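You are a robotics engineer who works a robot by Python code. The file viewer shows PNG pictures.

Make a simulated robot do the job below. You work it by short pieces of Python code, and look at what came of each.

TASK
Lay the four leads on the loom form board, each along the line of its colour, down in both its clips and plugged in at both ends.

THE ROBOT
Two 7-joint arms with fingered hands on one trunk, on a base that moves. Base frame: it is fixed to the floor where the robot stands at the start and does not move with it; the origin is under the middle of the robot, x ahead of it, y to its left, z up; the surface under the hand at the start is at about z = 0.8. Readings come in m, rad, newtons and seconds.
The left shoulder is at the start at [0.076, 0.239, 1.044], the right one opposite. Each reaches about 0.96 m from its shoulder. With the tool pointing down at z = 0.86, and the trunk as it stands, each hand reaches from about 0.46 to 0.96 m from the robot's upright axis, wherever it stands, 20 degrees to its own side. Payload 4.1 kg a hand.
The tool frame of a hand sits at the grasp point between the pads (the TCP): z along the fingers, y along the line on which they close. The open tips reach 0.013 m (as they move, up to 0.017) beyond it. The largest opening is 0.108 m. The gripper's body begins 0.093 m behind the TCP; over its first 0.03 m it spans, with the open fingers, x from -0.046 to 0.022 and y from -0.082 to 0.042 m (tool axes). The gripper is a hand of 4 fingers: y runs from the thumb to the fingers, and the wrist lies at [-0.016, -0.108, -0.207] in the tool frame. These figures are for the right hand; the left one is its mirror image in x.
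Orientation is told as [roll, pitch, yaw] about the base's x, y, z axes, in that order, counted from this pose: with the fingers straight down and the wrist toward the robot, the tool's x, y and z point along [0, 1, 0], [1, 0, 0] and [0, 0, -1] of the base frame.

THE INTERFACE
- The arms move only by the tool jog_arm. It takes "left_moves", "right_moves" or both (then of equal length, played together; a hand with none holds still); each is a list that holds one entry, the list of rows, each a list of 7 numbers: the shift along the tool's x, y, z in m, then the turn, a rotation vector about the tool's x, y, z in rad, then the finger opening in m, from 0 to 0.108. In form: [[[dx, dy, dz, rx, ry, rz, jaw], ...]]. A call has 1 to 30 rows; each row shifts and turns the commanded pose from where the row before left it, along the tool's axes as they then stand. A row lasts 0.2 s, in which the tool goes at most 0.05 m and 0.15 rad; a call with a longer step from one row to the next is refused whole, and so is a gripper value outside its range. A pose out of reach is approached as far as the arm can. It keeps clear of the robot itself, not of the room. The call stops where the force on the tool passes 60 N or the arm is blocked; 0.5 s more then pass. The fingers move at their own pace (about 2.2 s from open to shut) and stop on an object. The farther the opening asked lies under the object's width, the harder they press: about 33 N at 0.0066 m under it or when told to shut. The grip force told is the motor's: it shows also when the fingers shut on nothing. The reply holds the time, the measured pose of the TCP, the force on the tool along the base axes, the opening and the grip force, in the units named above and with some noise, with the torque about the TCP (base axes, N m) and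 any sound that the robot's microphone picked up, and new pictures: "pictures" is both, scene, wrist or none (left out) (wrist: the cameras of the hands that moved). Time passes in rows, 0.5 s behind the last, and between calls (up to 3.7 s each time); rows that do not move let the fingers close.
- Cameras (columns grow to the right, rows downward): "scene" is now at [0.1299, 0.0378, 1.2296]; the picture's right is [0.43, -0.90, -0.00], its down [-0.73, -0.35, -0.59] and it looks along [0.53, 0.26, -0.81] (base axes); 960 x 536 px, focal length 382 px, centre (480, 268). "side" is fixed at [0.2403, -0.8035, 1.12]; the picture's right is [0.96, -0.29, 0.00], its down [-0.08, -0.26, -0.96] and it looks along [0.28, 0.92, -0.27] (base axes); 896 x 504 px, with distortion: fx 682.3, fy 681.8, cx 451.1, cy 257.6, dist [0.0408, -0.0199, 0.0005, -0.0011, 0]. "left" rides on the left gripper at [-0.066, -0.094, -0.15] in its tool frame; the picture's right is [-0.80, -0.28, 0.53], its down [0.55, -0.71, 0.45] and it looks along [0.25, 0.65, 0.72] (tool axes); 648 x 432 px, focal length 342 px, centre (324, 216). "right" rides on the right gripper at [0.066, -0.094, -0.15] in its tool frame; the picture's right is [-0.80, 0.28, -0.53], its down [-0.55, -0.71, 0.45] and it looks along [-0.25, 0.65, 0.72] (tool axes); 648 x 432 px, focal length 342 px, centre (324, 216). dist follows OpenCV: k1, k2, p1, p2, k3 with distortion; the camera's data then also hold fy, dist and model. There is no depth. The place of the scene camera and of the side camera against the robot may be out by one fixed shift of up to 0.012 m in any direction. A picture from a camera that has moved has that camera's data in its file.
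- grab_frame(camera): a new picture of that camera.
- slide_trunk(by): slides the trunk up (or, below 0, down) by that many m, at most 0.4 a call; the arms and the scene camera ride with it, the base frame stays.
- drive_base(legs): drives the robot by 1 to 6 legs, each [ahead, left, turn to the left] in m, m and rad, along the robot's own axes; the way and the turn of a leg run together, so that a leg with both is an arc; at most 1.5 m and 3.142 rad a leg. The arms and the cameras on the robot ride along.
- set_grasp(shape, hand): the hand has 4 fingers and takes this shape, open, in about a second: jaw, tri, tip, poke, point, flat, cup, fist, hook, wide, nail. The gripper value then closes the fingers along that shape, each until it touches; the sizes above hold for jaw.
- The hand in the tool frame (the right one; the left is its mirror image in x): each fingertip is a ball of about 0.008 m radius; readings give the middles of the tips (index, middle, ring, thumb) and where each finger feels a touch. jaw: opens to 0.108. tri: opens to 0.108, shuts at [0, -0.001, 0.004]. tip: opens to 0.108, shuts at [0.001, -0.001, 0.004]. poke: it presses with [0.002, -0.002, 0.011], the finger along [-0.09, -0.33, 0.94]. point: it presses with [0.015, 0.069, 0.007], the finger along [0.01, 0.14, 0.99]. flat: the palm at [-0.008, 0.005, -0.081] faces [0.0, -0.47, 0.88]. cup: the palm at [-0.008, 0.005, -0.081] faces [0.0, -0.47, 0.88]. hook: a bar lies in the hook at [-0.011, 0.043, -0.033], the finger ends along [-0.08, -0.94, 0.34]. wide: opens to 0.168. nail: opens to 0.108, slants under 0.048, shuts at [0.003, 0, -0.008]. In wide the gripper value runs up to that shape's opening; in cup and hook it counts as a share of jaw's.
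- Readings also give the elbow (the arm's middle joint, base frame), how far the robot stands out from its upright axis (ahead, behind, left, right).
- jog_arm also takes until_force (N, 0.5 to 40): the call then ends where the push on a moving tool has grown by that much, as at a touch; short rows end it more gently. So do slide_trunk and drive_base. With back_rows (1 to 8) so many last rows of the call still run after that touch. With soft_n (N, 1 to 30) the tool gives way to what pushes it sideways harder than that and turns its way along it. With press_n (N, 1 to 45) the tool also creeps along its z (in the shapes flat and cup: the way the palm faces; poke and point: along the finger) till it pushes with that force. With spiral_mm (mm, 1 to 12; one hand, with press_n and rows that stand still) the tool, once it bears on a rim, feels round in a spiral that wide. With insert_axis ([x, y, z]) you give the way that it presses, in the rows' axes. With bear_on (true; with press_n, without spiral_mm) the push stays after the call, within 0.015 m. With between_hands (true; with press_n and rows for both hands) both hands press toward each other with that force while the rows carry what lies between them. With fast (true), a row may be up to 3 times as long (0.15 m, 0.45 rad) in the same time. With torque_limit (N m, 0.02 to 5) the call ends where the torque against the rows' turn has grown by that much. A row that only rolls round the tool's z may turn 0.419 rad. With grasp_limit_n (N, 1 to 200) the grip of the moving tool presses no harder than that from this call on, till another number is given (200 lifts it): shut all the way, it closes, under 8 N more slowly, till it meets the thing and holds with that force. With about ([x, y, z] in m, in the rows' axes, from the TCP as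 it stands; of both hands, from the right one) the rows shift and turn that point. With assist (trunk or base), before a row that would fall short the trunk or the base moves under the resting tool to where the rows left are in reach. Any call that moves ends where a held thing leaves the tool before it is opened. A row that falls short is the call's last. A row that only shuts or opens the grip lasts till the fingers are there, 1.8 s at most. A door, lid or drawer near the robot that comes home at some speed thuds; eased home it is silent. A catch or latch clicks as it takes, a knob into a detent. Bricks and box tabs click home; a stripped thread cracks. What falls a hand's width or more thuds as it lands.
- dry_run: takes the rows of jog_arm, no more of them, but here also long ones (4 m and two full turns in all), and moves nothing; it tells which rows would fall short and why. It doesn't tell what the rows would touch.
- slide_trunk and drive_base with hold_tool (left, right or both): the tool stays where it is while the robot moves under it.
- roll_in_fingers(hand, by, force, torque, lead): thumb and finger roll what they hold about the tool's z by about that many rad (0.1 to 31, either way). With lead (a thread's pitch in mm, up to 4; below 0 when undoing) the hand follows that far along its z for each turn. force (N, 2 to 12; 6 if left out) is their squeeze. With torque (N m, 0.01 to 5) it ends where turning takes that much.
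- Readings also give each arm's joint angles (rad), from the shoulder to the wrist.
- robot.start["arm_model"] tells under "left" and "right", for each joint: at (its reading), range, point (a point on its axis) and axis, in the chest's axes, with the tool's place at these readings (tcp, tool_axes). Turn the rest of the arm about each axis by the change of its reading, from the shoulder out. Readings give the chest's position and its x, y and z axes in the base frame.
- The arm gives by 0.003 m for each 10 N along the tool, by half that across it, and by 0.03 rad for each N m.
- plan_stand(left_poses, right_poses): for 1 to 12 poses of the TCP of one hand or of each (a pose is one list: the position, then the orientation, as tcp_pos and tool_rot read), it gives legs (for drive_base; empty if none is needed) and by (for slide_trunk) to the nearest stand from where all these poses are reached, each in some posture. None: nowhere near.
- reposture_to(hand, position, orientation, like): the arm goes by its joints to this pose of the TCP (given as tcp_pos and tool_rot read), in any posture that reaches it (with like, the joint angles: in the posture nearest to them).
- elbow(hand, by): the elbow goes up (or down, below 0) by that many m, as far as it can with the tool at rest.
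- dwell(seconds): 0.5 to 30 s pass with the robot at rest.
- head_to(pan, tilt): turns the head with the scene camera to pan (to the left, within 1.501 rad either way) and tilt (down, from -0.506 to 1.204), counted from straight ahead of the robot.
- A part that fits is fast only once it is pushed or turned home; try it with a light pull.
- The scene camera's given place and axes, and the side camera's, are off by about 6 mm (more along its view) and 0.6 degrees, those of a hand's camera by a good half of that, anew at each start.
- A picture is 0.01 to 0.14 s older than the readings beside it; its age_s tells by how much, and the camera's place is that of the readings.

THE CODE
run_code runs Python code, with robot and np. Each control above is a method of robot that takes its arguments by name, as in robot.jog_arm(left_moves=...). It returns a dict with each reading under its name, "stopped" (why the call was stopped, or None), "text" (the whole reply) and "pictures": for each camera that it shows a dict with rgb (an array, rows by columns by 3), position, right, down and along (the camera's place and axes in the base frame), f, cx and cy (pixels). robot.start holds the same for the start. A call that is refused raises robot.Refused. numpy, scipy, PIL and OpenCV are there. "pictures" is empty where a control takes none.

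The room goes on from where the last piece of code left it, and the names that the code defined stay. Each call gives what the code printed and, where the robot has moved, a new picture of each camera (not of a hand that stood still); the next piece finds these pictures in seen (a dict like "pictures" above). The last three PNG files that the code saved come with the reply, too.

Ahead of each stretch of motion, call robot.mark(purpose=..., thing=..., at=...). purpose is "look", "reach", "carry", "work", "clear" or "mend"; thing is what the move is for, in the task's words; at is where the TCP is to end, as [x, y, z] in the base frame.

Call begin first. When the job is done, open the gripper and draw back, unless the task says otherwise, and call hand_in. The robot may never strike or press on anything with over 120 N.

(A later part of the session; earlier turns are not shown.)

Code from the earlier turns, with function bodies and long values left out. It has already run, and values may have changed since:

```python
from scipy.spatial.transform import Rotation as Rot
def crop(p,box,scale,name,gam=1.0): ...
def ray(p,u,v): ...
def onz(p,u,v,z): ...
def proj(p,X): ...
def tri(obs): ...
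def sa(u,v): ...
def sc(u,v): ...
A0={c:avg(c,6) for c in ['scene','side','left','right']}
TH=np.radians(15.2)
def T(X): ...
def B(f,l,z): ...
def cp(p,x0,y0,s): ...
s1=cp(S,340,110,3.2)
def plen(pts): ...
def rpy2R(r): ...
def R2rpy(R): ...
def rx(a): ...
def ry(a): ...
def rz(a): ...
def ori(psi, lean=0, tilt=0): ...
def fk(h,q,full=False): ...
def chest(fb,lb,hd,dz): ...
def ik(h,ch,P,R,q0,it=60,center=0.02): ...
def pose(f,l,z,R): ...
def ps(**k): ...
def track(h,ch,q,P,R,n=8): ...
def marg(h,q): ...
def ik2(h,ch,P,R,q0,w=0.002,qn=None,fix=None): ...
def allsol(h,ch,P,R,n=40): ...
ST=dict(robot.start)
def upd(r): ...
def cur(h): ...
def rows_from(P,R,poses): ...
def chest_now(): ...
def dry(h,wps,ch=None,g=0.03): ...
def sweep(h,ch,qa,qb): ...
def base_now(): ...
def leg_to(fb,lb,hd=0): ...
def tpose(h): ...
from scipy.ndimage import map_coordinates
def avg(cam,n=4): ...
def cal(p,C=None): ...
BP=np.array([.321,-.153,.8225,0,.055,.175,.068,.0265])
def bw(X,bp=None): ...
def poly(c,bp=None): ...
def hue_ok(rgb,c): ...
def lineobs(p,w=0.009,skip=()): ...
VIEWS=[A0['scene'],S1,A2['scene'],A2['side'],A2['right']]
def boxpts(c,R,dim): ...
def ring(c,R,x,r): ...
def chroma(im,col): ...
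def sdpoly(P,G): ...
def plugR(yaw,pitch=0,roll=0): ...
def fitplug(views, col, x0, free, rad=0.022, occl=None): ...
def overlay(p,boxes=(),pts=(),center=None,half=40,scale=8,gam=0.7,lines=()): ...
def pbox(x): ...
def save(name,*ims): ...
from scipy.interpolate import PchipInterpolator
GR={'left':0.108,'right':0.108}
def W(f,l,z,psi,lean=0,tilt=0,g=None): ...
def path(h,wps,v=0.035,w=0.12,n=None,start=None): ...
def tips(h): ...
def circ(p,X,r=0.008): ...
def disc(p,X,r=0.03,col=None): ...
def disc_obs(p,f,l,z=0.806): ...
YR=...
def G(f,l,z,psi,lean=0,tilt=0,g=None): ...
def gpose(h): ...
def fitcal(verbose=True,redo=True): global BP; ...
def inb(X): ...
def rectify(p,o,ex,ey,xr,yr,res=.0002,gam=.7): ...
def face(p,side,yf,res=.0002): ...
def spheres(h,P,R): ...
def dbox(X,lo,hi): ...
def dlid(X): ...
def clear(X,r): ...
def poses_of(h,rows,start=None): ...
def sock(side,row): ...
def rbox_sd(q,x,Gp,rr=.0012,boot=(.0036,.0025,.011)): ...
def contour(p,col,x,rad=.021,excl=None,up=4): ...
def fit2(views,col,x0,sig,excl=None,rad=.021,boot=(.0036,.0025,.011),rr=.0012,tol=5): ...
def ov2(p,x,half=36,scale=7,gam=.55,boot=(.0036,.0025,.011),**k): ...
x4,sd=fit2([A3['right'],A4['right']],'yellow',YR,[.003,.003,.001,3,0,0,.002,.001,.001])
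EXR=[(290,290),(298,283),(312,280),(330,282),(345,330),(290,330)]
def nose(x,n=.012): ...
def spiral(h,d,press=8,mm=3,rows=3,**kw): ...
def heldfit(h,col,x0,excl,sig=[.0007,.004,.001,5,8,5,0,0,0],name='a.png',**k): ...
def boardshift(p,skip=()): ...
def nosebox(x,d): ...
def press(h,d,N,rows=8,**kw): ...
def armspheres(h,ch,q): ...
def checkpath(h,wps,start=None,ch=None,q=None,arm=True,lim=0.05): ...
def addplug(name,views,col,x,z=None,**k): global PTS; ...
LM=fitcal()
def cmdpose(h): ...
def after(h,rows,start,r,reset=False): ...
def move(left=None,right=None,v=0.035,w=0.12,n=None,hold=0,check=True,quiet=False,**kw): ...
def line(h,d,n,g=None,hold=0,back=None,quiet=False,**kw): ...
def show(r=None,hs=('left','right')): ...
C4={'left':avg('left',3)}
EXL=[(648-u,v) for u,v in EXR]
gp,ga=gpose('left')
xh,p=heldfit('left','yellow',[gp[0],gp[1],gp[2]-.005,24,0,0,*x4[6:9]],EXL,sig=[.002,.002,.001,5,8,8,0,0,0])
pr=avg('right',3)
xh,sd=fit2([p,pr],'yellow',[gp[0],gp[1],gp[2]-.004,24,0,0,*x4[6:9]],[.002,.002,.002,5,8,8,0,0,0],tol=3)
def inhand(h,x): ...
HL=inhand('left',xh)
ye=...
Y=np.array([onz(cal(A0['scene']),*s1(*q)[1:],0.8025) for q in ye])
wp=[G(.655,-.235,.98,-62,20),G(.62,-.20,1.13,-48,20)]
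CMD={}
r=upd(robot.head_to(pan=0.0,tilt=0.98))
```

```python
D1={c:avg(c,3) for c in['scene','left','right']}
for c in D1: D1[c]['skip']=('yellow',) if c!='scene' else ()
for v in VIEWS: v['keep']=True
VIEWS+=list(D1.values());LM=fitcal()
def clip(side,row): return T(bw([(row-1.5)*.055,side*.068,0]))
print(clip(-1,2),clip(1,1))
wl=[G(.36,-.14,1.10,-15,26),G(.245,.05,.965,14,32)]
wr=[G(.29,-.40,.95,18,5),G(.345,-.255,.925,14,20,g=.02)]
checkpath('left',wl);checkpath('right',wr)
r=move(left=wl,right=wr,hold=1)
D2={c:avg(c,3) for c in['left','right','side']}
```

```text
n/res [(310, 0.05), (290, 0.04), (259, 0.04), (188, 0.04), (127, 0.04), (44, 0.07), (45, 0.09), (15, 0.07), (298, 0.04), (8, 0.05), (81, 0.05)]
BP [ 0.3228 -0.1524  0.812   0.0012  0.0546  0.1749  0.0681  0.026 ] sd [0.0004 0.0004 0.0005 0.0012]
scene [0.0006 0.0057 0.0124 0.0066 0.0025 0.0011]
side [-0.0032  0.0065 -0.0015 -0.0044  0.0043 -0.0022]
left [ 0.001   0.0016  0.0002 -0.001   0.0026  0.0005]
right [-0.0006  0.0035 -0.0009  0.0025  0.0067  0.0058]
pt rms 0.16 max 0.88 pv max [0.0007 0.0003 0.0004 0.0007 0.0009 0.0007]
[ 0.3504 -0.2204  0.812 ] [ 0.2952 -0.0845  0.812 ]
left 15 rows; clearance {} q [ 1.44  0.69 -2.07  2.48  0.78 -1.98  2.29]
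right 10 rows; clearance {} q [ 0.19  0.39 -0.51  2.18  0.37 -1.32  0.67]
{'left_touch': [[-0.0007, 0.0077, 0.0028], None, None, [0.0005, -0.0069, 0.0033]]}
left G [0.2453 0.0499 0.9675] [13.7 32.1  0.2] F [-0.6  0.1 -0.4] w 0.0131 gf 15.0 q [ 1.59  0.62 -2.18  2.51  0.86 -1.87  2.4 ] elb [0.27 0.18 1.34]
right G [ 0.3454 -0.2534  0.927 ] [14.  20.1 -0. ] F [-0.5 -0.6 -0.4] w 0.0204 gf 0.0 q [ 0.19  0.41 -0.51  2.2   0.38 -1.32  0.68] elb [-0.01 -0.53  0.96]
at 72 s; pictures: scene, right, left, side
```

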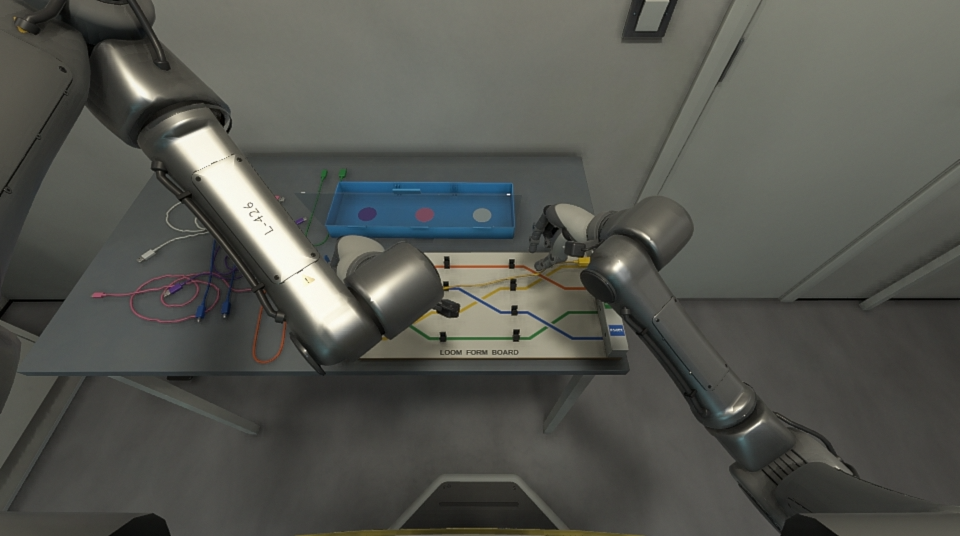

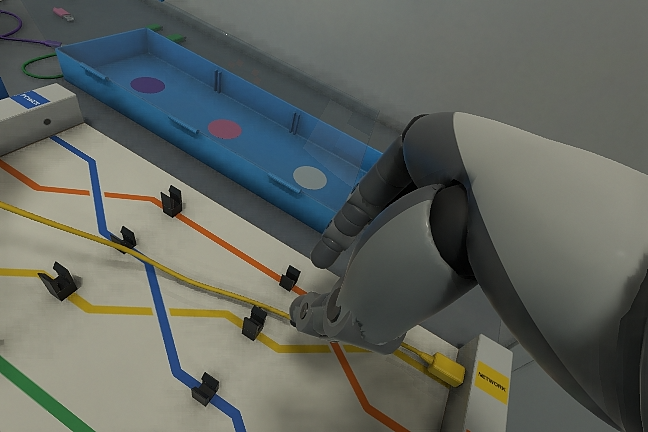

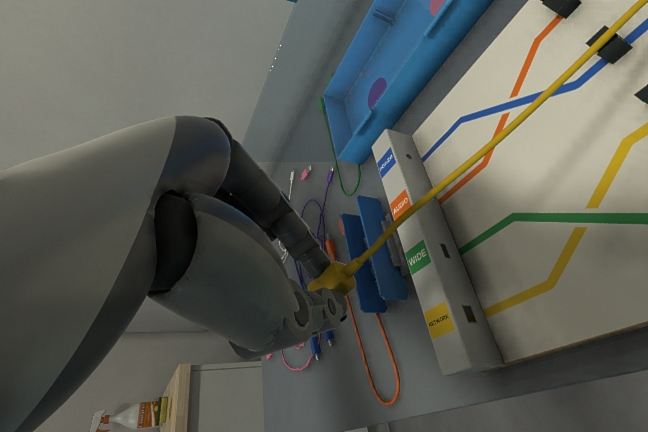

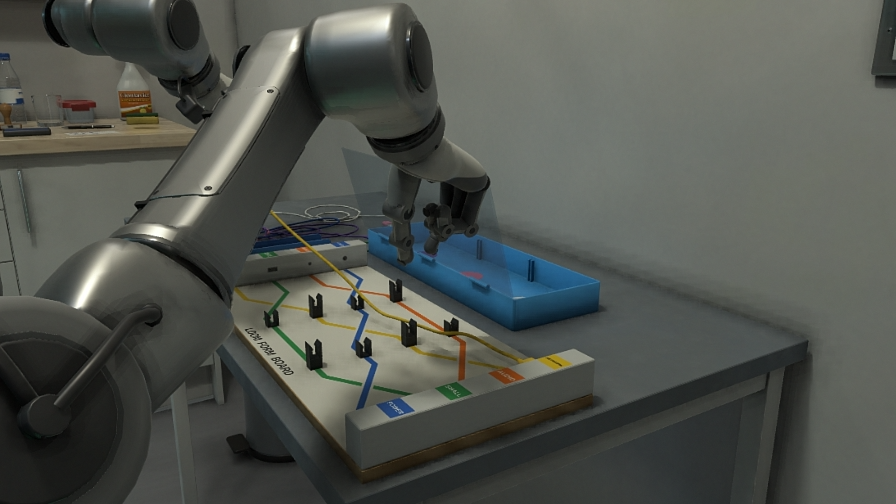

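```python
robot.mark(purpose="work",thing="yellow lead into its clips",at=[float(x) for x in B(.35,-.236,.828)])
r=line('left',(-.016,.066,-.02),17,until_force=2)
def held(h,H):
    P,R=cur(h);c=P+R@H[0];return T(c),T(c-R@H[1][:,0]*.0235)
c,be=held('left',HL);print(c,be,np.linalg.norm(be-[.406,-.3485,.829]))
D3={c:avg(c,3) for c in['left','right','side']}
D2['right']['skip']=('yellow',);D2['left']['skip']=('yellow',)
for v in VIEWS: v['keep']=True
VIEWS+=[D2['right'],D2['left']];LM=fitcal()
crop(D3['right'],(20,170,330,420),5,'a.png',.45)
```

```text
{'left_touch': [[-0.0019, 0.0082, 0.0037], None, None, [-0.0019, -0.007, 0.0029]], 'left hand out of reach, approached as far as the arm can': 'row 11 (row 11: joint 4, 6 at its end (1 is at the shoulder); short by 0.005 m and 0.0 rad)'}
left G [0.2358 0.0884 0.9514] [13.7 31.7 -0.1] F [ 0.1 -2.  -1.1] w 0.0129 gf 14.2 q [ 1.34  0.79 -2.1   2.52  0.61 -2.    2.22] elb [0.24 0.26 1.28]
[0.2355 0.0893 0.9487] [0.2411 0.0669 0.9444] 0.4615976672784149
n/res [(310, 0.05), (290, 0.04), (259, 0.04), (188, 0.05), (127, 0.05), (44, 0.07), (45, 0.09), (15, 0.06), (298, 0.04), (8, 0.07), (81, 0.06), (103, 0.06), (40, 0.05)]
BP [ 0.3228 -0.1528  0.8122  0.0022  0.0546  0.1749  0.0681  0.026 ] sd [0.0003 0.0003 0.0004 0.001 ]
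scene [0.0011 0.0054 0.0121 0.0063 0.0022 0.0002]
side [-0.0022  0.0063 -0.0018 -0.0045  0.0033 -0.0023]
left [ 0.0013  0.0024  0.0036 -0.0023  0.0045 -0.0019]
right [-0.0002  0.0039 -0.0006  0.0031  0.0063  0.0052]
pt rms 0.16 max 0.89 pv max [0.0006 0.0005 0.0005 0.0009 0.0012 0.001 ]
at 75 s; pictures: scene, left, side, a.png
```

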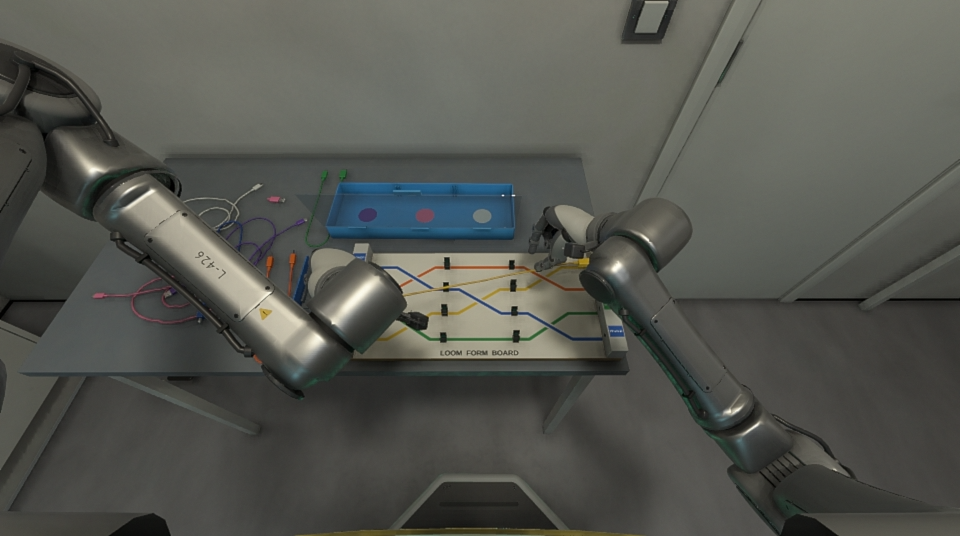

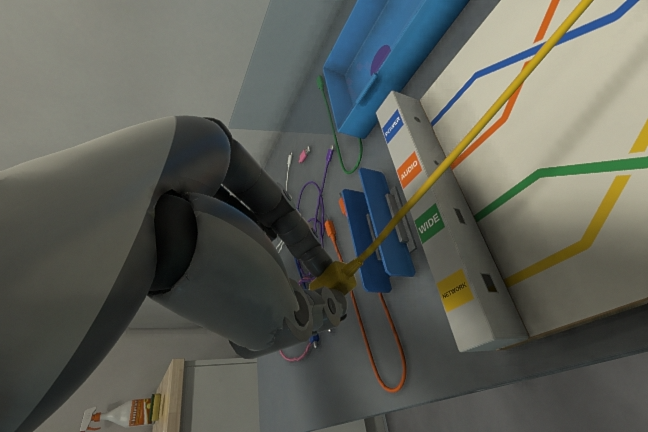

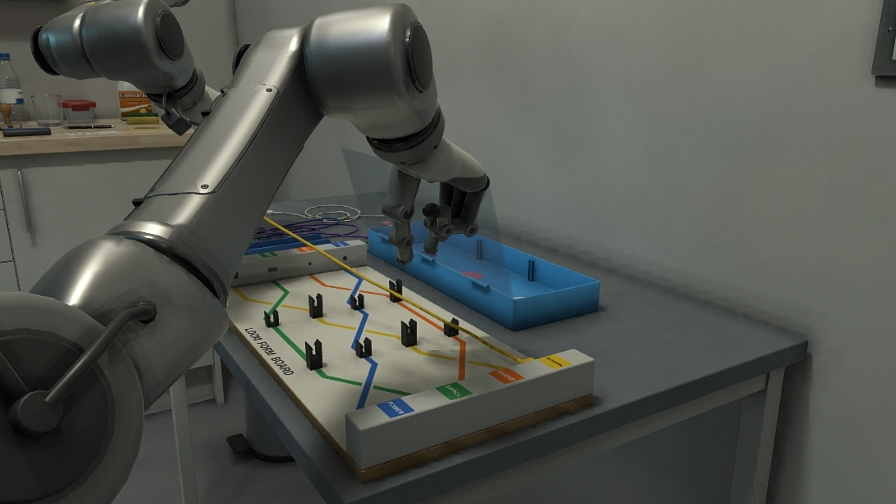

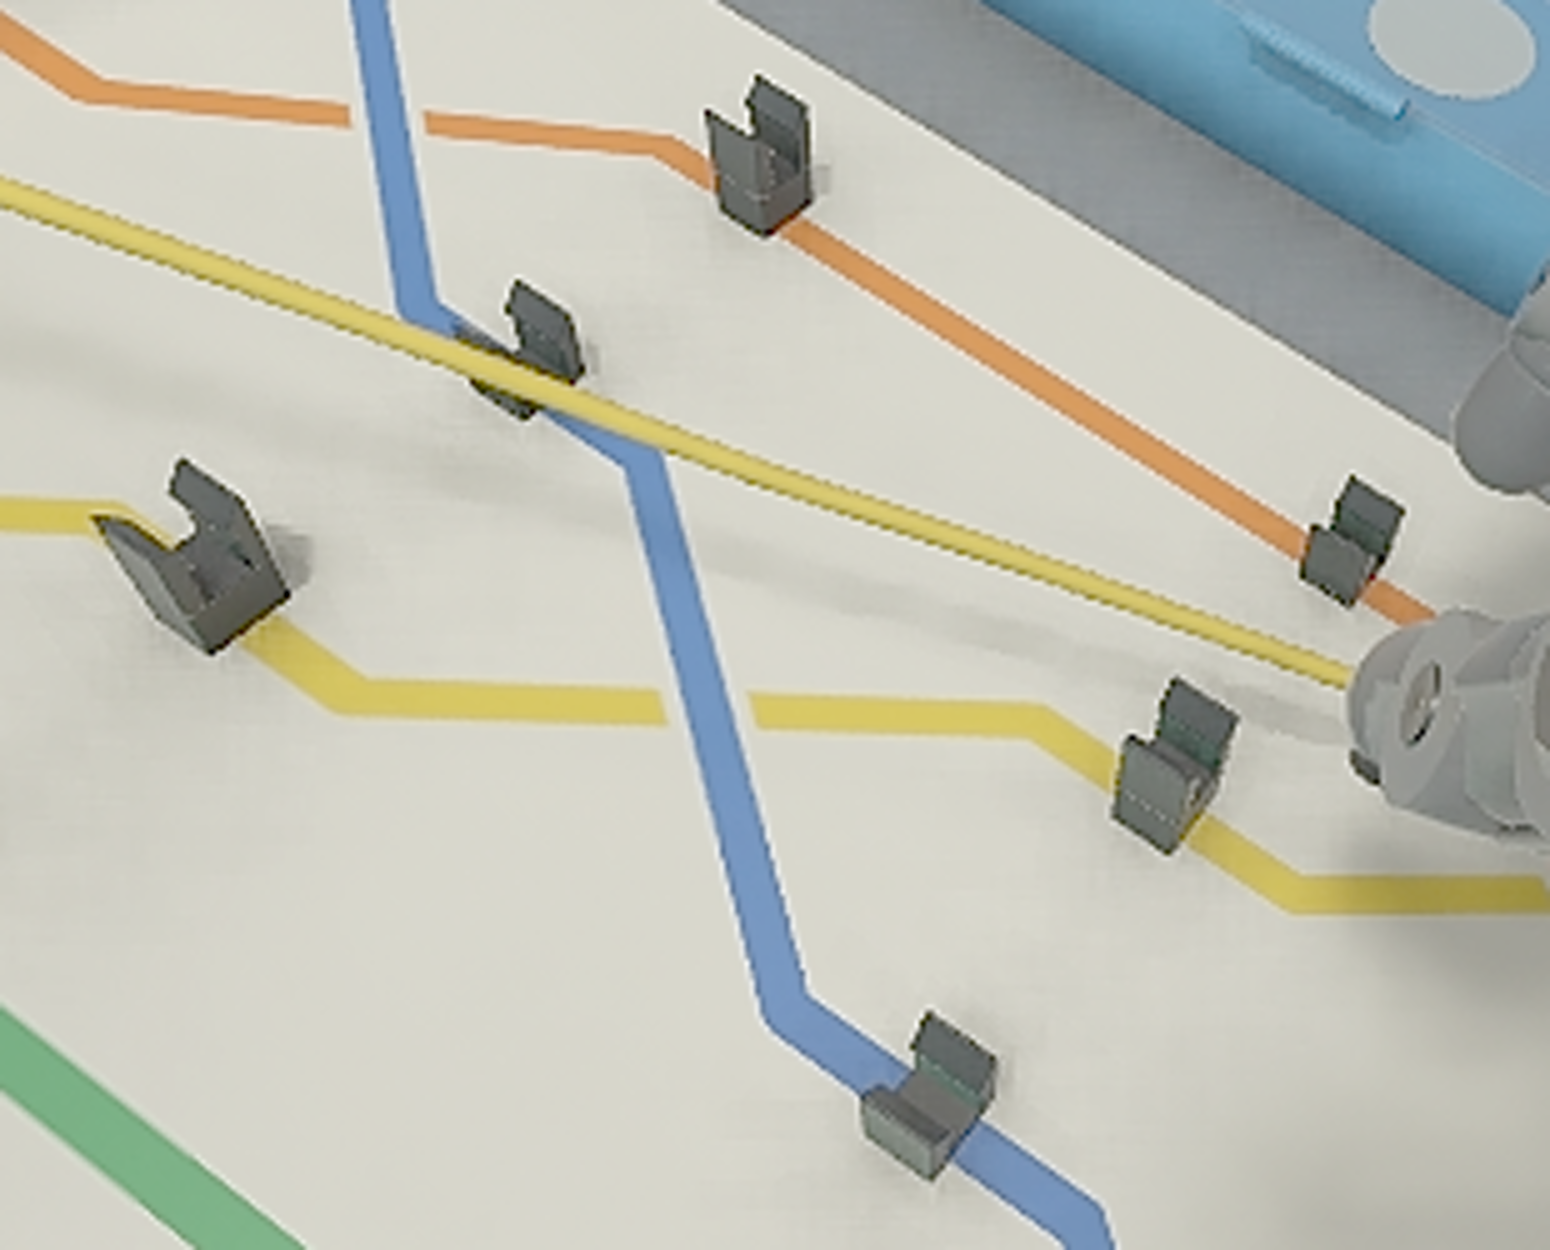

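```python
CMD['left']=None
q=cal(D3['right']);c5=cp(q,20,170,5)
def onplane(p,u,v,n,d):
    o,dd=ray(p,u,v);n=np.array(n);return o+dd*(d-o@n)/(dd@n)
for nm,(u,v) in {'yR near-left':(1114,818),'yR near-right':(1170,853),'yL near-right':(213,654),'yL far-right':(289,594),'bR near-left':(866,1137),'bR near-right':(931,1179),'oL near-right':(766,237),'oL far-right':(811,205),'oR nl':(1302,572),'oR nr':(1351,605)}.items(): print(nm,inb(onz(*c5(u,v),BP[2])))
for nm,(u,v),l in [('yR far top r',(1238,716),-.073),('yR near top r',(1188,777),-.073),('yR far top l',(1177,680),-.063),('yR near top l',(1128,737),-.063),('yR barb l',(1158,708),-.063),('yL far top l',(182,461),.073),('yL near top l',(94,517),.073),('yL far barb l',(170,490),.073),('bR far top l',(930,1012),-.063),('bR far top r',(995,1058),-.073),('bR near top l',(862,1097),-.063),('bR barb l',(911,1047),-.063),('oR far top r',(1404,512),-.073),('bL far top l',(519,281),.073),('bL barb',(506,308),.073),('oL far top l',(759,77),.073),('oL near top l',(707,111),.073)]:
    n=rz(TH+BP[3])[:,1];print(nm,inb(onplane(*c5(u,v),n,B(*BP[:3])@n+l)))
a0=np.array([.406,-.3485,.829]);Ls=[np.array([B(*(a0+(be-a0)*t)) for t in np.linspace(0,.8,9)])]
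save('a.png',overlay(D3['right'],center=B(.345,-.2,.855),half=110,scale=3,lines=Ls),overlay(D3['side'],center=B(.345,-.2,.855),half=110,scale=3,lines=Ls))
```

```text
yR near-left [ 0.0219 -0.0622  0.    ]
yR near-right [ 0.0222 -0.073   0.    ]
yL near-right [-0.0328  0.0635  0.    ]
yL far-right [-0.0204  0.0639  0.    ]
bR near-left [-0.0336 -0.062   0.    ]
bR near-right [-0.0331 -0.0729  0.    ]
oL near-right [0.0778 0.0636 0.    ]
oL far-right [0.0893 0.0633 0.    ]
oR nl [ 0.0781 -0.0619  0.    ]
oR nr [ 0.0777 -0.0729  0.    ]
yR far top r [ 0.0357 -0.073   0.0257]
yR near top r [ 0.022  -0.073   0.0288]
yR far top l [ 0.0327 -0.063   0.031 ]
yR near top l [ 0.0202 -0.063   0.033 ]
yR barb l [ 0.0281 -0.063   0.0292]
yL far top l [-0.0213  0.073   0.0297]
yL near top l [-0.0335  0.073   0.0301]
yL far barb l [-0.0243  0.073   0.0257]
bR far top l [-0.0218 -0.063   0.0227]
bR far top r [-0.0206 -0.073   0.0177]
bR near top l [-0.0345 -0.063   0.0232]
bR barb l [-0.0255 -0.063   0.0184]
oR far top r [ 0.0912 -0.073   0.0144]
bL far top l [0.0337 0.073  0.0199]
bL barb [0.0303 0.073  0.0158]
oL far top l [0.0884 0.073  0.0297]
oL near top l [0.0759 0.073  0.0298]
at 75 s; pictures: a.png
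```

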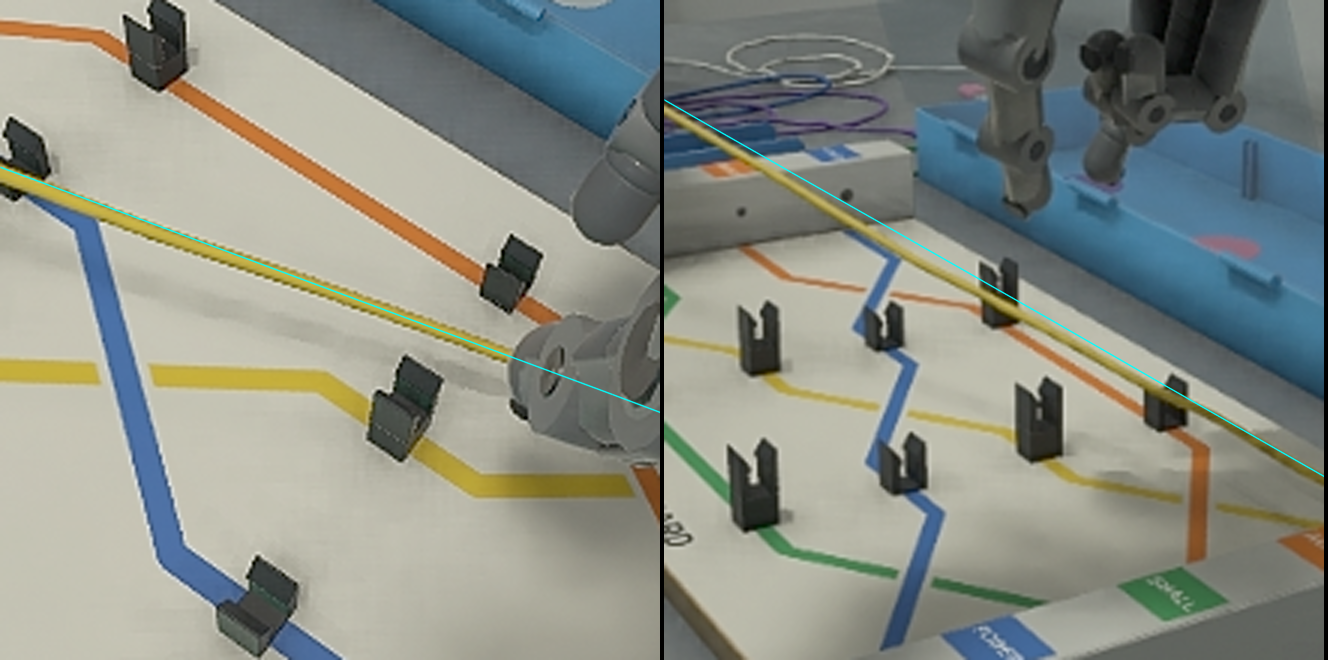

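```python
def ridge(p,X,d,col,w=.012):
    q=cal(p);uv=proj(q,X);t=proj(q,X+d*.002)-uv;t/=np.linalg.norm(t);n=np.array([-t[1],t[0]]);k=q['f']/((X-q['position'])@q['along'])
    s=np.linspace(-w*k,w*k,81);ch=chroma(p['rgb'],col)
    pr=np.mean([map_coordinates(ch,[uv[1]+s*n[1]+j*t[1],uv[0]+s*n[0]+j*t[0]],order=1) for j in(-1,0,1)],0)
    pr=pr-np.percentile(pr,25);m=pr>pr.max()*.5
    if pr.max()<.15: return None
    from scipy.ndimage import label
    lab,nl=label(m);cs=[(s[lab==i+1]*pr[lab==i+1]).sum()/pr[lab==i+1].sum() for i in range(nl)];c=min(cs,key=abs)
    u=uv+c*n;o,d1=ray(q,*u);_,d2=ray(q,*(u+t));N=np.cross(d1,d2);N/=np.linalg.norm(N);return N,N@o
def cordpt(views,X,d,col,w=.012):
    X=B(*X);d=B(*d)/np.linalg.norm(d);A=[d];b=[d@X]
    for p in views:
        o=ridge(p,X,d,col,w)
        if o: A.append(o[0]);b.append(o[1])
    if len(A)<3: return None
    return T(np.linalg.lstsq(np.array(A),np.array(b),rcond=None)[0])
for t in(.2,.25,.29,.33,.4,.5):
    X=a0+(be-a0)*t;print(t,X,cordpt([D3['right'],D3['side']],X-[0,0,.003],be-a0,'yellow',.008))
```

```text
0.2 [ 0.373  -0.2654  0.8521] None
0.25 [ 0.3648 -0.2447  0.8578] None
0.29 [ 0.3582 -0.228   0.8625] [ 0.3615 -0.2257  0.8557]
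0.33 [ 0.3516 -0.2114  0.8671] [ 0.3551 -0.2087  0.8594]
0.4 [ 0.34   -0.1823  0.8751] [ 0.3431 -0.1796  0.8668]
0.5 [ 0.3235 -0.1408  0.8867] [ 0.3263 -0.1382  0.8783]
at 75 s; pictures: none, as the robot has not moved
```

```python
r=move(right=[G(.361,-.230,.885,16,20,g=.016),G(.3622,-.2277,.857,16,20,g=.016)],v=.02,hold=2);print(ST['right_fingertips'])
D4={c:avg(c,3) for c in['right','side']};tp=tips('right');print(T(tp[[0,3]]))
for t in(.33,.36,.4):
    X=a0+(be-a0)*t;print(t,cordpt([D4['right'],D4['side']],X+[.003,.002,-.008],be-a0,'yellow',.006))
save('a.png',overlay(D4['right'],center=(tp[0]+tp[3])/2,half=60,scale=6,gam=.55,pts=[(tp[0]+tp[3])/2]),overlay(D4['side'],center=(tp[0]+tp[3])/2,half=45,scale=8,gam=.55,pts=[(tp[0]+tp[3])/2]))
```

```text
{'left_touch': [[-0.0022, 0.0083, 0.0041], None, None, [-0.0009, -0.0074, 0.0032]]}
right G [ 0.3623 -0.2263  0.8568] [15.9 19.9 -0. ] F [ 0.4 -0.1  0.1] w 0.0145 gf 0.1 q [ 0.18  0.34 -0.57  1.98  0.33 -1.13  0.6 ] elb [-0.02 -0.5   0.96]
[[0.0005, 0.0163, 0.0052], [-0.0086, -0.0046, -0.0507], [-0.0271, -0.0063, -0.0601], [-0.0001, -0.0164, 0.0023]]
[[ 0.3779 -0.2213  0.857 ]
 [ 0.3465 -0.2311  0.8573]]
0.33 None
0.36 None
0.4 [ 0.3441 -0.1797  0.8663]
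at 76 s; pictures: scene, right, side, a.png
```

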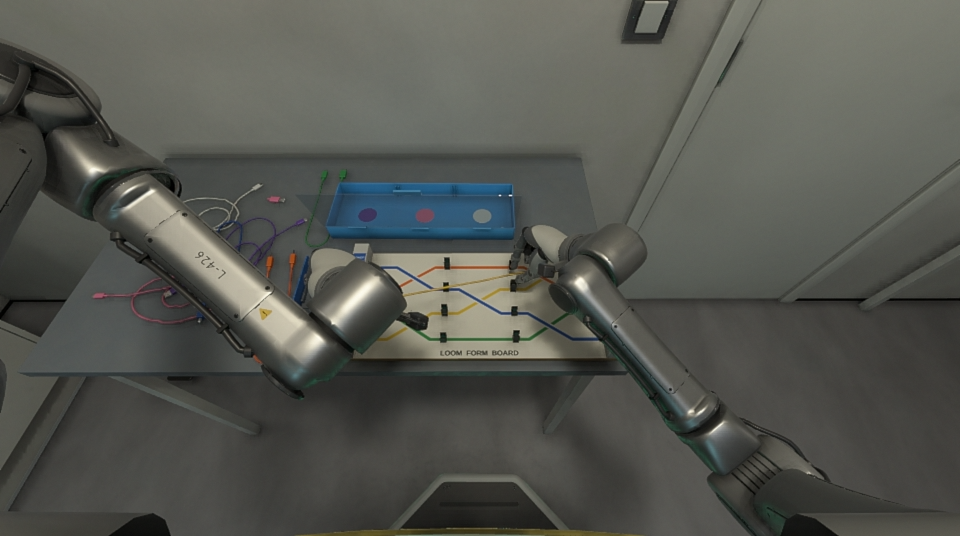

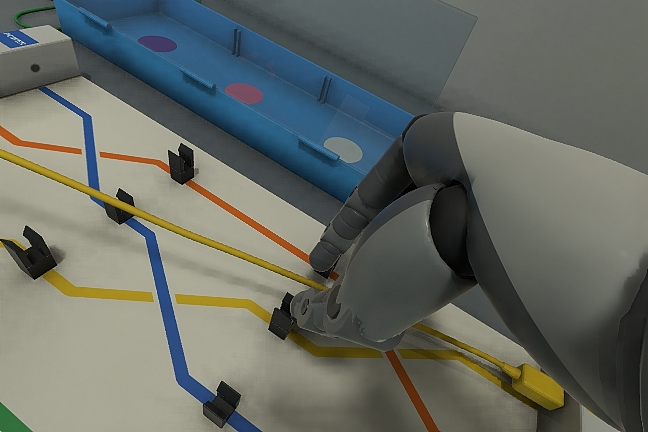

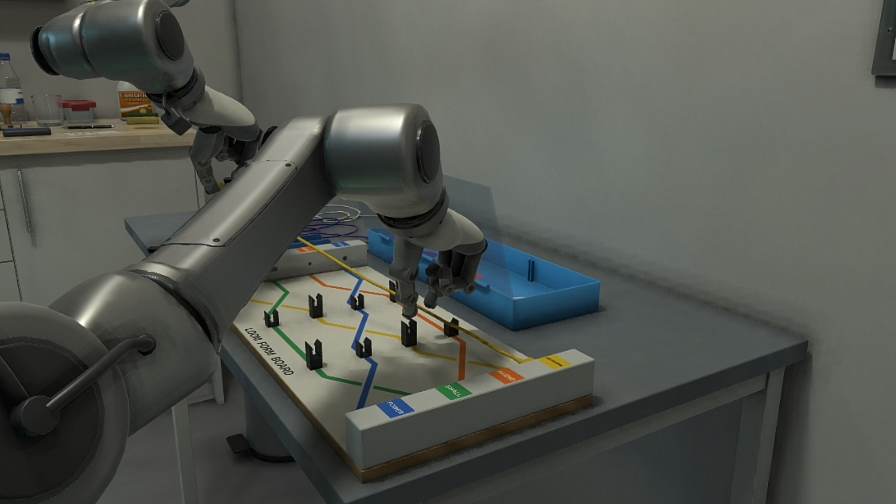

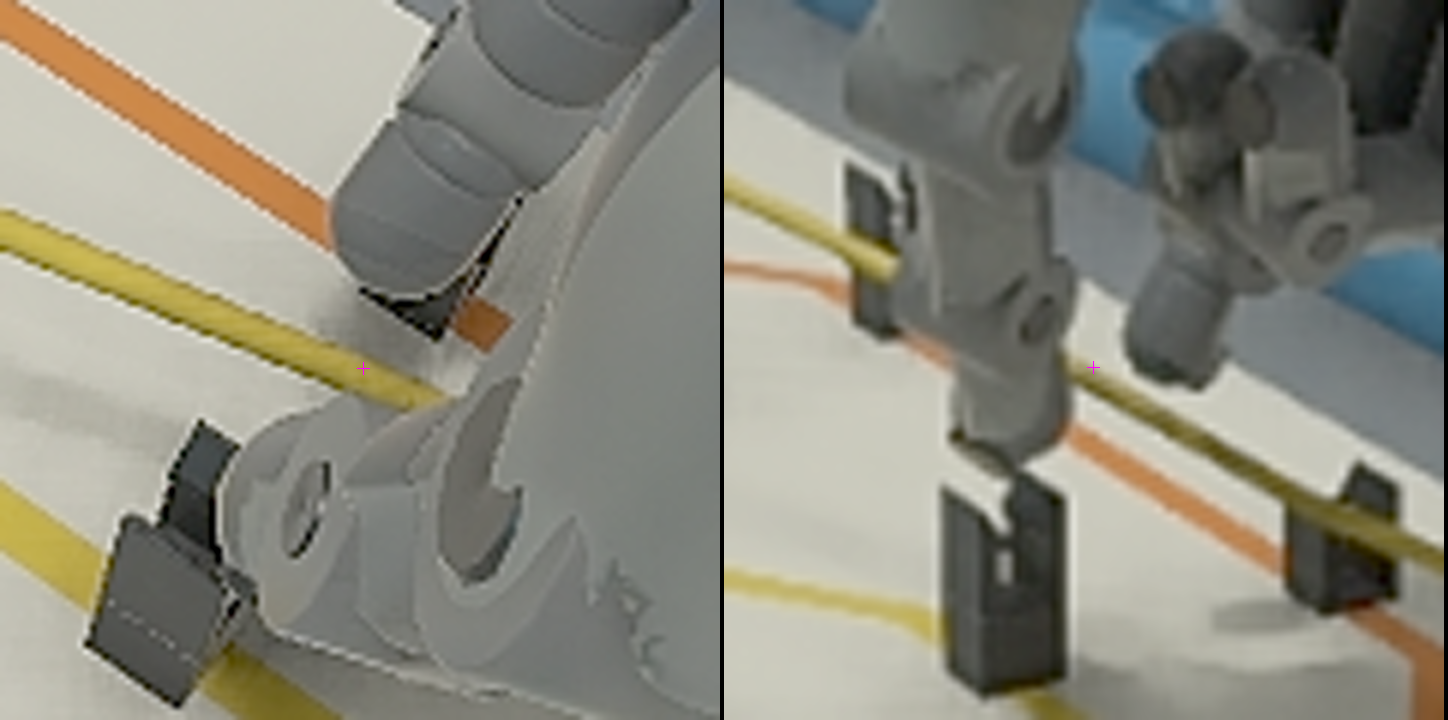

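```python
r=line('right',(0,0,0),1,g=0.0,hold=1);print(ST['right_fingertips'])
c,be=held('left',HL);gp,_=gpose('right');Lrem=np.linalg.norm(be-gp);print(Lrem)
def left_for(pin,f,z,L,psi,lean):
    # left grasp pose that puts the boot's end at distance L from pin
    w=G(f,0,z,psi,lean);e=T(w[0]+w[1]@(HL[0]-HL[1][:,0]*.0235));d=e-pin;l=np.sqrt(L*L-d[0]**2-d[2]**2)-d[1];return G(f,l,z,psi,lean)
pin1=np.array([.357,-.234,.857]);pin2=np.array([.3504,-.2368,.850])
wl=[left_for(pin1,.285,.912,Lrem-.005,9,26),left_for(pin2,.332,.868,Lrem-.003,3,21)];wr=[G(*pin1,10,20),G(*pin2,4,20)]
checkpath('left',wl)
if ST['right_gripper_width']>0.001:
    r=move(left=wl,right=wr,v=.02,hold=1)
D5={c:avg(c,3) for c in['right','side']};cR=clip(-1,2)
save('a.png',overlay(D5['right'],center=B(*cR)+[0,0,.03],half=60,scale=6,gam=.55),overlay(D5['side'],center=B(*cR)+[0,0,.03],half=45,scale=8,gam=.55))
```

```text
{'left_touch': [[-0.0023, 0.0078, 0.0038], None, None, [-0.0005, -0.0078, 0.0031]]}
right G [ 0.3623 -0.2263  0.8571] [15.9 19.9 -0. ] F [-0.  -0.2 -0.2] w 0.0 gf 33.2 q [ 0.18  0.34 -0.57  1.98  0.33 -1.13  0.6 ] elb [-0.02 -0.5   0.96]
[[0.0015, 0.0054, 0.0055], [-0.0087, -0.0043, -0.0543], [-0.027, -0.0074, -0.0626], [0.0004, -0.0073, 0.0039]]
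0.32906306729893087
left 6 rows; clearance {'Lblk': 0.013, 'div': 0.017} q [ 1.26  0.93 -2.18  2.16  0.19 -1.43  2.02]
at 78 s; pictures: scene, right, side, a.png
```

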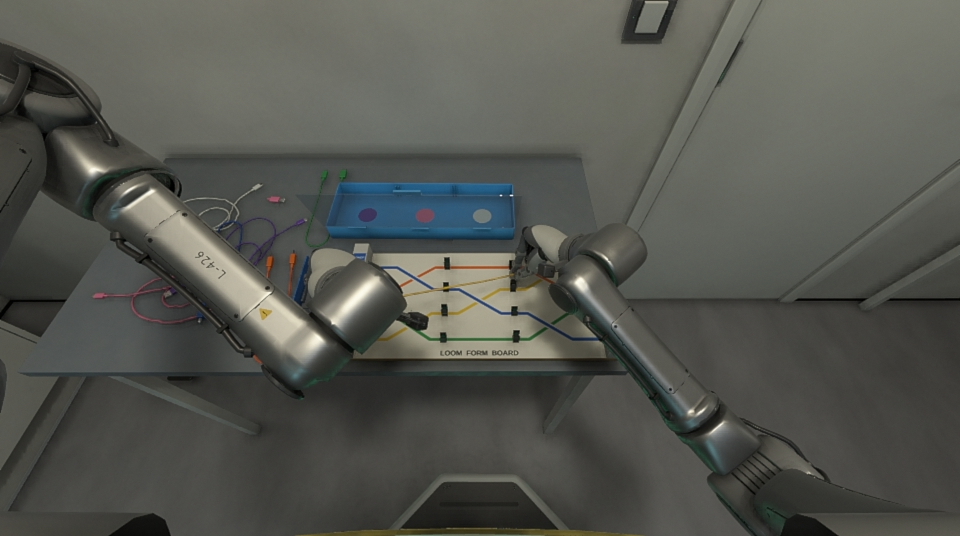

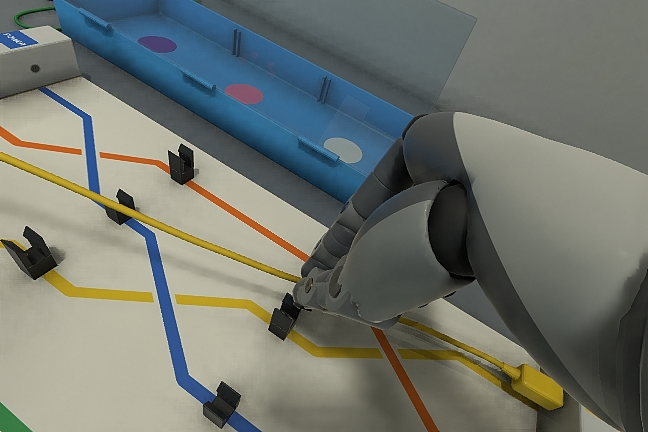

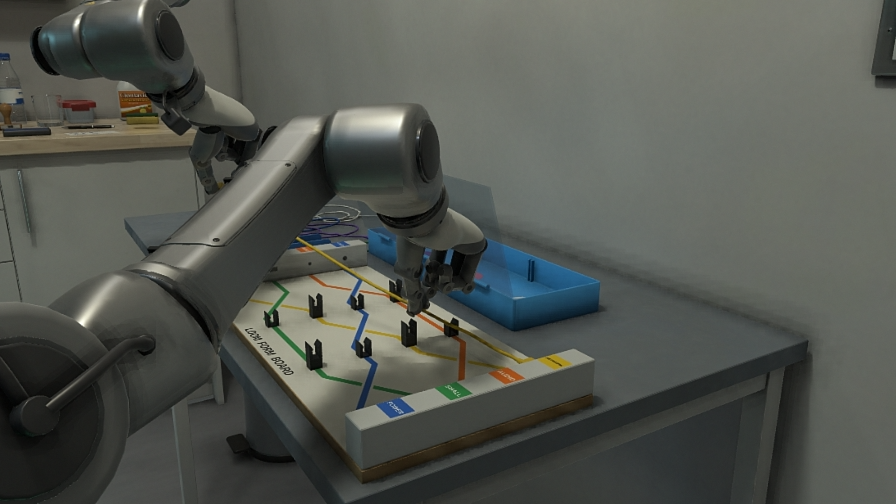

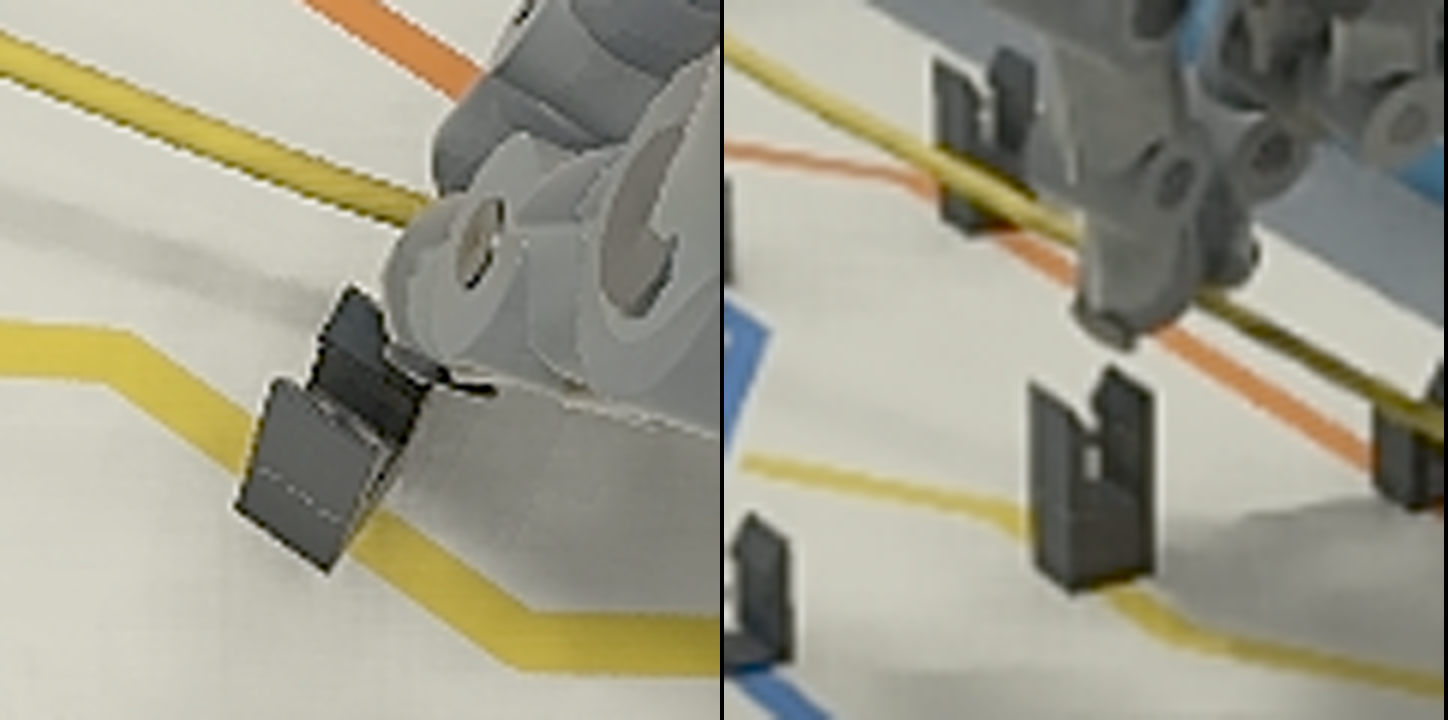

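```python
LY=0.4616
def groove(w): return T(w[0]+w[1]@np.array([.001,-.001,.0102]))
wr=[G(.359,-.2372,.8525,12,20),G(.3535,-.2375,.845,7,20),G(.3512,-.2375,.8395,4,20)]
wl=[]
for w,(f,z,psi,lean) in zip(wr,[(.25,.945,13,30),(.29,.915,8,26),(.328,.870,3,21)]):
    g=groove(w);wl.append(left_for(g,f,z,LY-.0008-np.linalg.norm(g-a0),psi,lean));print(g,T(wl[-1][0]))
def move2(wl,wr,n,**kw):
    # both hands pass their waypoints at the same moments
    rows={}
    for h,wps in(('left',wl),('right',wr)):
        P,R=cmdpose(h);Ps=[P]+[x[0] for x in wps];Q=[Rot.from_matrix(r).as_quat() for r in [R]+[x[1] for x in wps]];Gs=[GR[h]]
        for x in wps: Gs.append(Gs[-1] if x[2] is None else x[2])
        for i in range(1,len(Q)):
            if Q[i]@Q[i-1]<0: Q[i]=-Q[i]
        t=np.r_[0,np.cumsum(n)];sp=PchipInterpolator(t,np.c_[np.array(Ps),np.array(Q),Gs])
        rows[h]=rows_from(P,R,[(y[:3],Rot.from_quat(y[3:7]).as_matrix(),float(np.clip(y[7],0,.108))) for y in sp(np.arange(1,t[-1]+1))]);rows[h]+=[[0.]*6+[rows[h][-1][6]]]*kw.get('hold',0)
    kw.pop('hold',None);st={h:cmdpose(h) for h in rows};a={h+'_moves':[x] for h,x in rows.items()}
    d=robot.dry_run(**a)
    if 'fall short' in d['text']: print(d['text'][:400]);raise RuntimeError('would fall short')
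    r=upd(robot.jog_arm(**a,**kw))
    for h in rows: GR[h]=rows[h][-1][6];after(h,rows[h],st[h],r)
    show(r);return r
r=move2(wl,wr,[3,4,5],hold=2)
def look(c,hand='right',name='a.png',half=55,extra=('side',)):
    v=[avg(hand,3)]+[avg(e,3) for e in extra]
    save(name,overlay(v[0],center=B(*c)+[0,0,.022],half=half,scale=int(400/half),gam=.5),*[overlay(p,center=B(*c)+[0,0,.022],half=40,scale=9,gam=.55) for p in v[1:]]);return v
v=look(cR)
```

```text
[ 0.3578 -0.2343  0.847 ] [0.2502 0.0915 0.9485]
[ 0.3526 -0.2345  0.8395] [0.29   0.1077 0.9186]
[ 0.3504 -0.2345  0.834 ] [0.3278 0.1187 0.8737]
{'left_touch': [[-0.0005, 0.0085, 0.0032], None, None, [-0.0012, -0.0058, 0.0014]], 'right_touch': [[0.0076, 0.0039, 0.0091], None, None, [0.0068, -0.0083, 0.008]]}
left G [0.3305 0.1199 0.8727] [ 3.2 21.3 -0. ] F [ 0.5 -5.8 -0.9] w 0.0117 gf 32.8 q [ 1.24  0.96 -2.15  2.19  0.18 -1.46  1.99] elb [0.2  0.32 1.28]
right G [ 0.3531 -0.2356  0.8412] [ 3.9 20.2 -0. ] F [0.6 4.4 1.5] w 0.0 gf 33.2 q [ 0.08  0.24 -0.55  1.98  0.1  -1.13  0.73] elb [-0.07 -0.46  0.94]
at 84 s; pictures: scene, right, left, side, a.png
```

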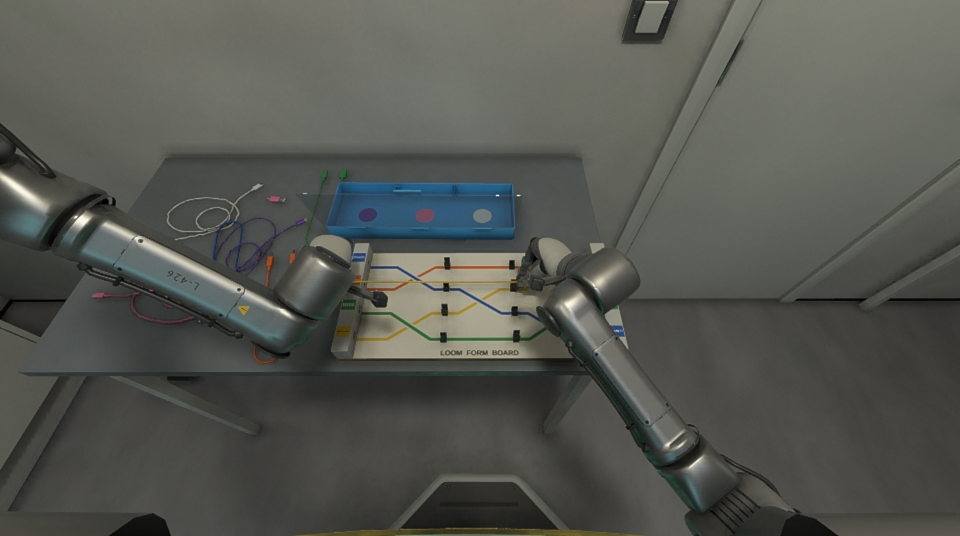

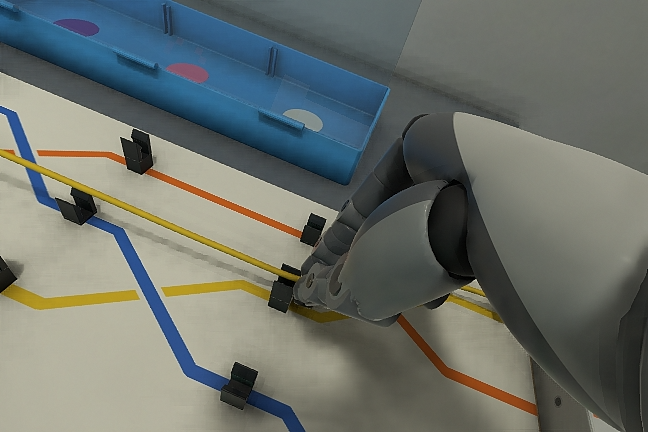

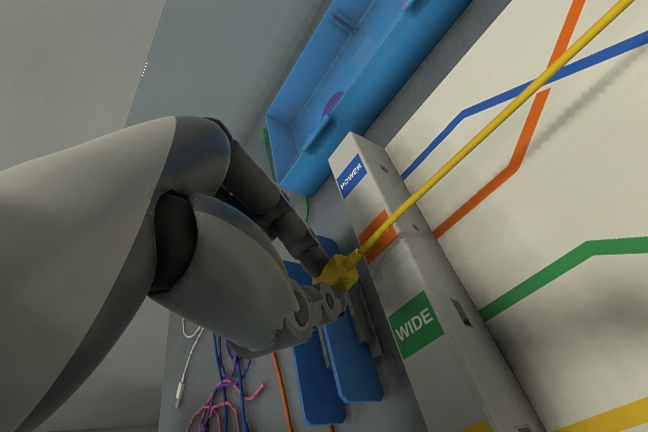

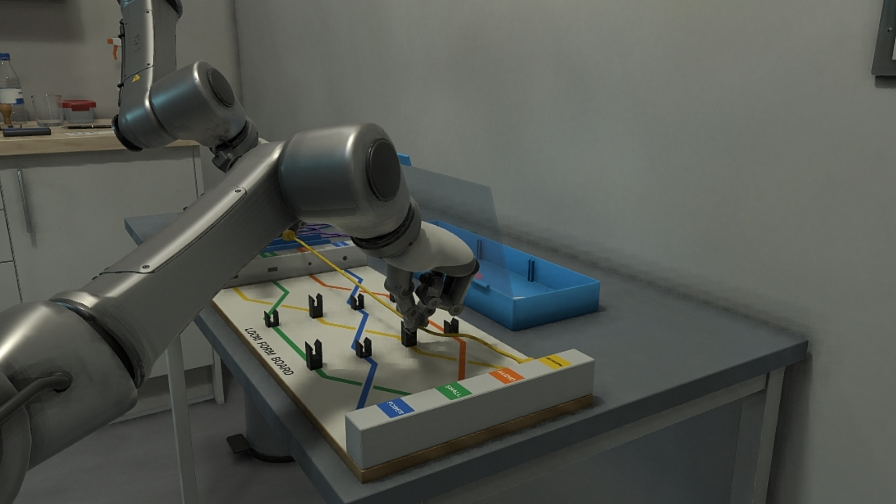

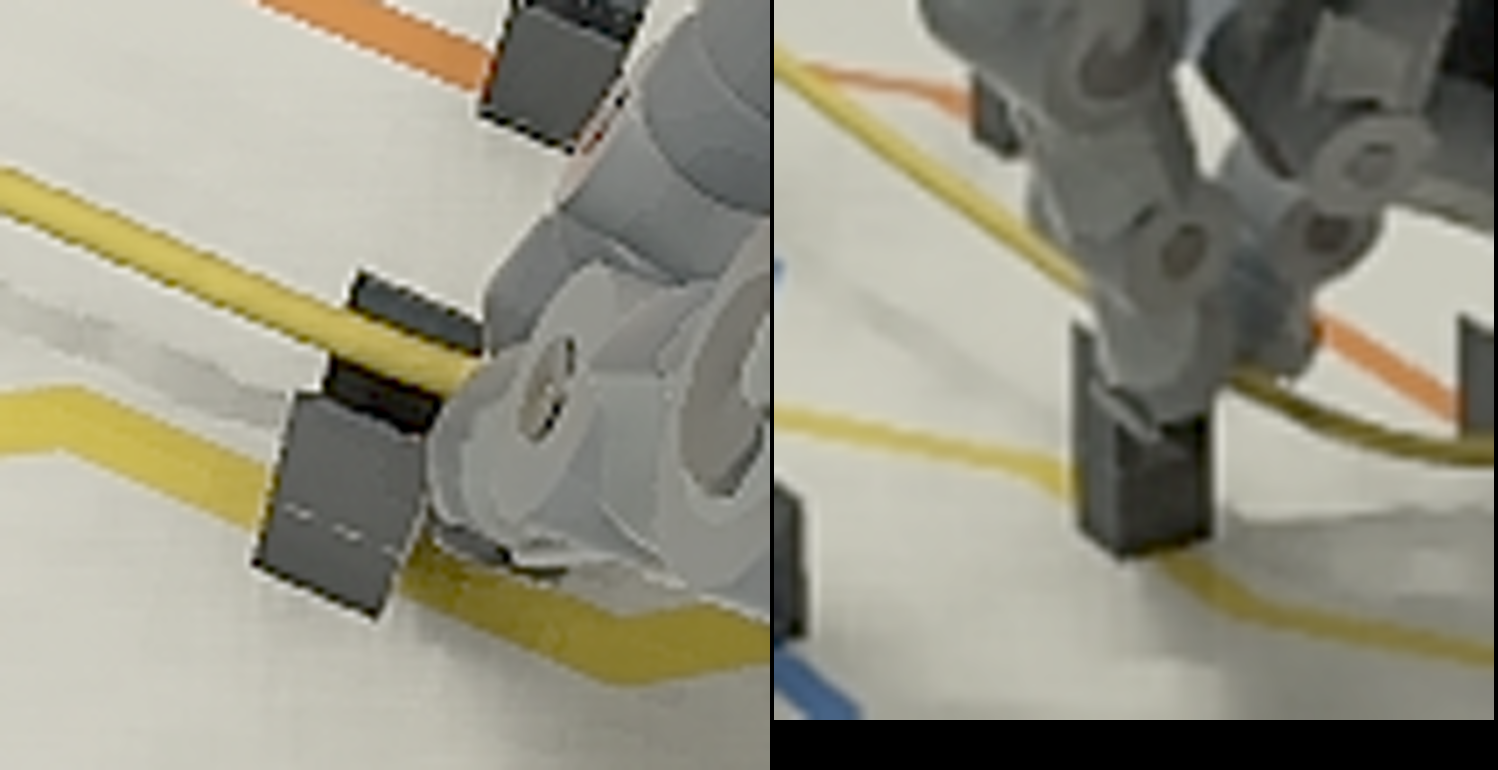

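```python
def shifted(h,d,g=None): P,R=cmdpose(h);return (P+B(*d),R,g)
r=move2([shifted('left',(0,-.0035,0)),shifted('left',(0,-.0045,-.002))],[shifted('right',(-.0015,-.0032,-.001)),shifted('right',(-.002,-.0032,-.009))],[2,4],hold=2)
v=look(cR)
```

```text
{'left_touch': [[-0.0009, 0.0078, 0.0028], None, None, [-0.0012, -0.0078, 0.0015]]}
left G [0.3288 0.1171 0.869 ] [ 3.2 21.4  0.1] F [ 0.2 -3.4 -0.5] w 0.0128 gf 32.6 q [ 1.23  0.95 -2.15  2.18  0.18 -1.46  1.99] elb [0.2  0.32 1.27]
right G [ 0.3499 -0.2393  0.8319] [ 3.8 20.2 -0.1] F [0.2 3.4 0.8] w 0.0 gf 33.6 q [ 0.06  0.25 -0.55  1.96  0.1  -1.1   0.72] elb [-0.07 -0.47  0.94]
at 94 s; pictures: scene, right, left, side, a.png
```

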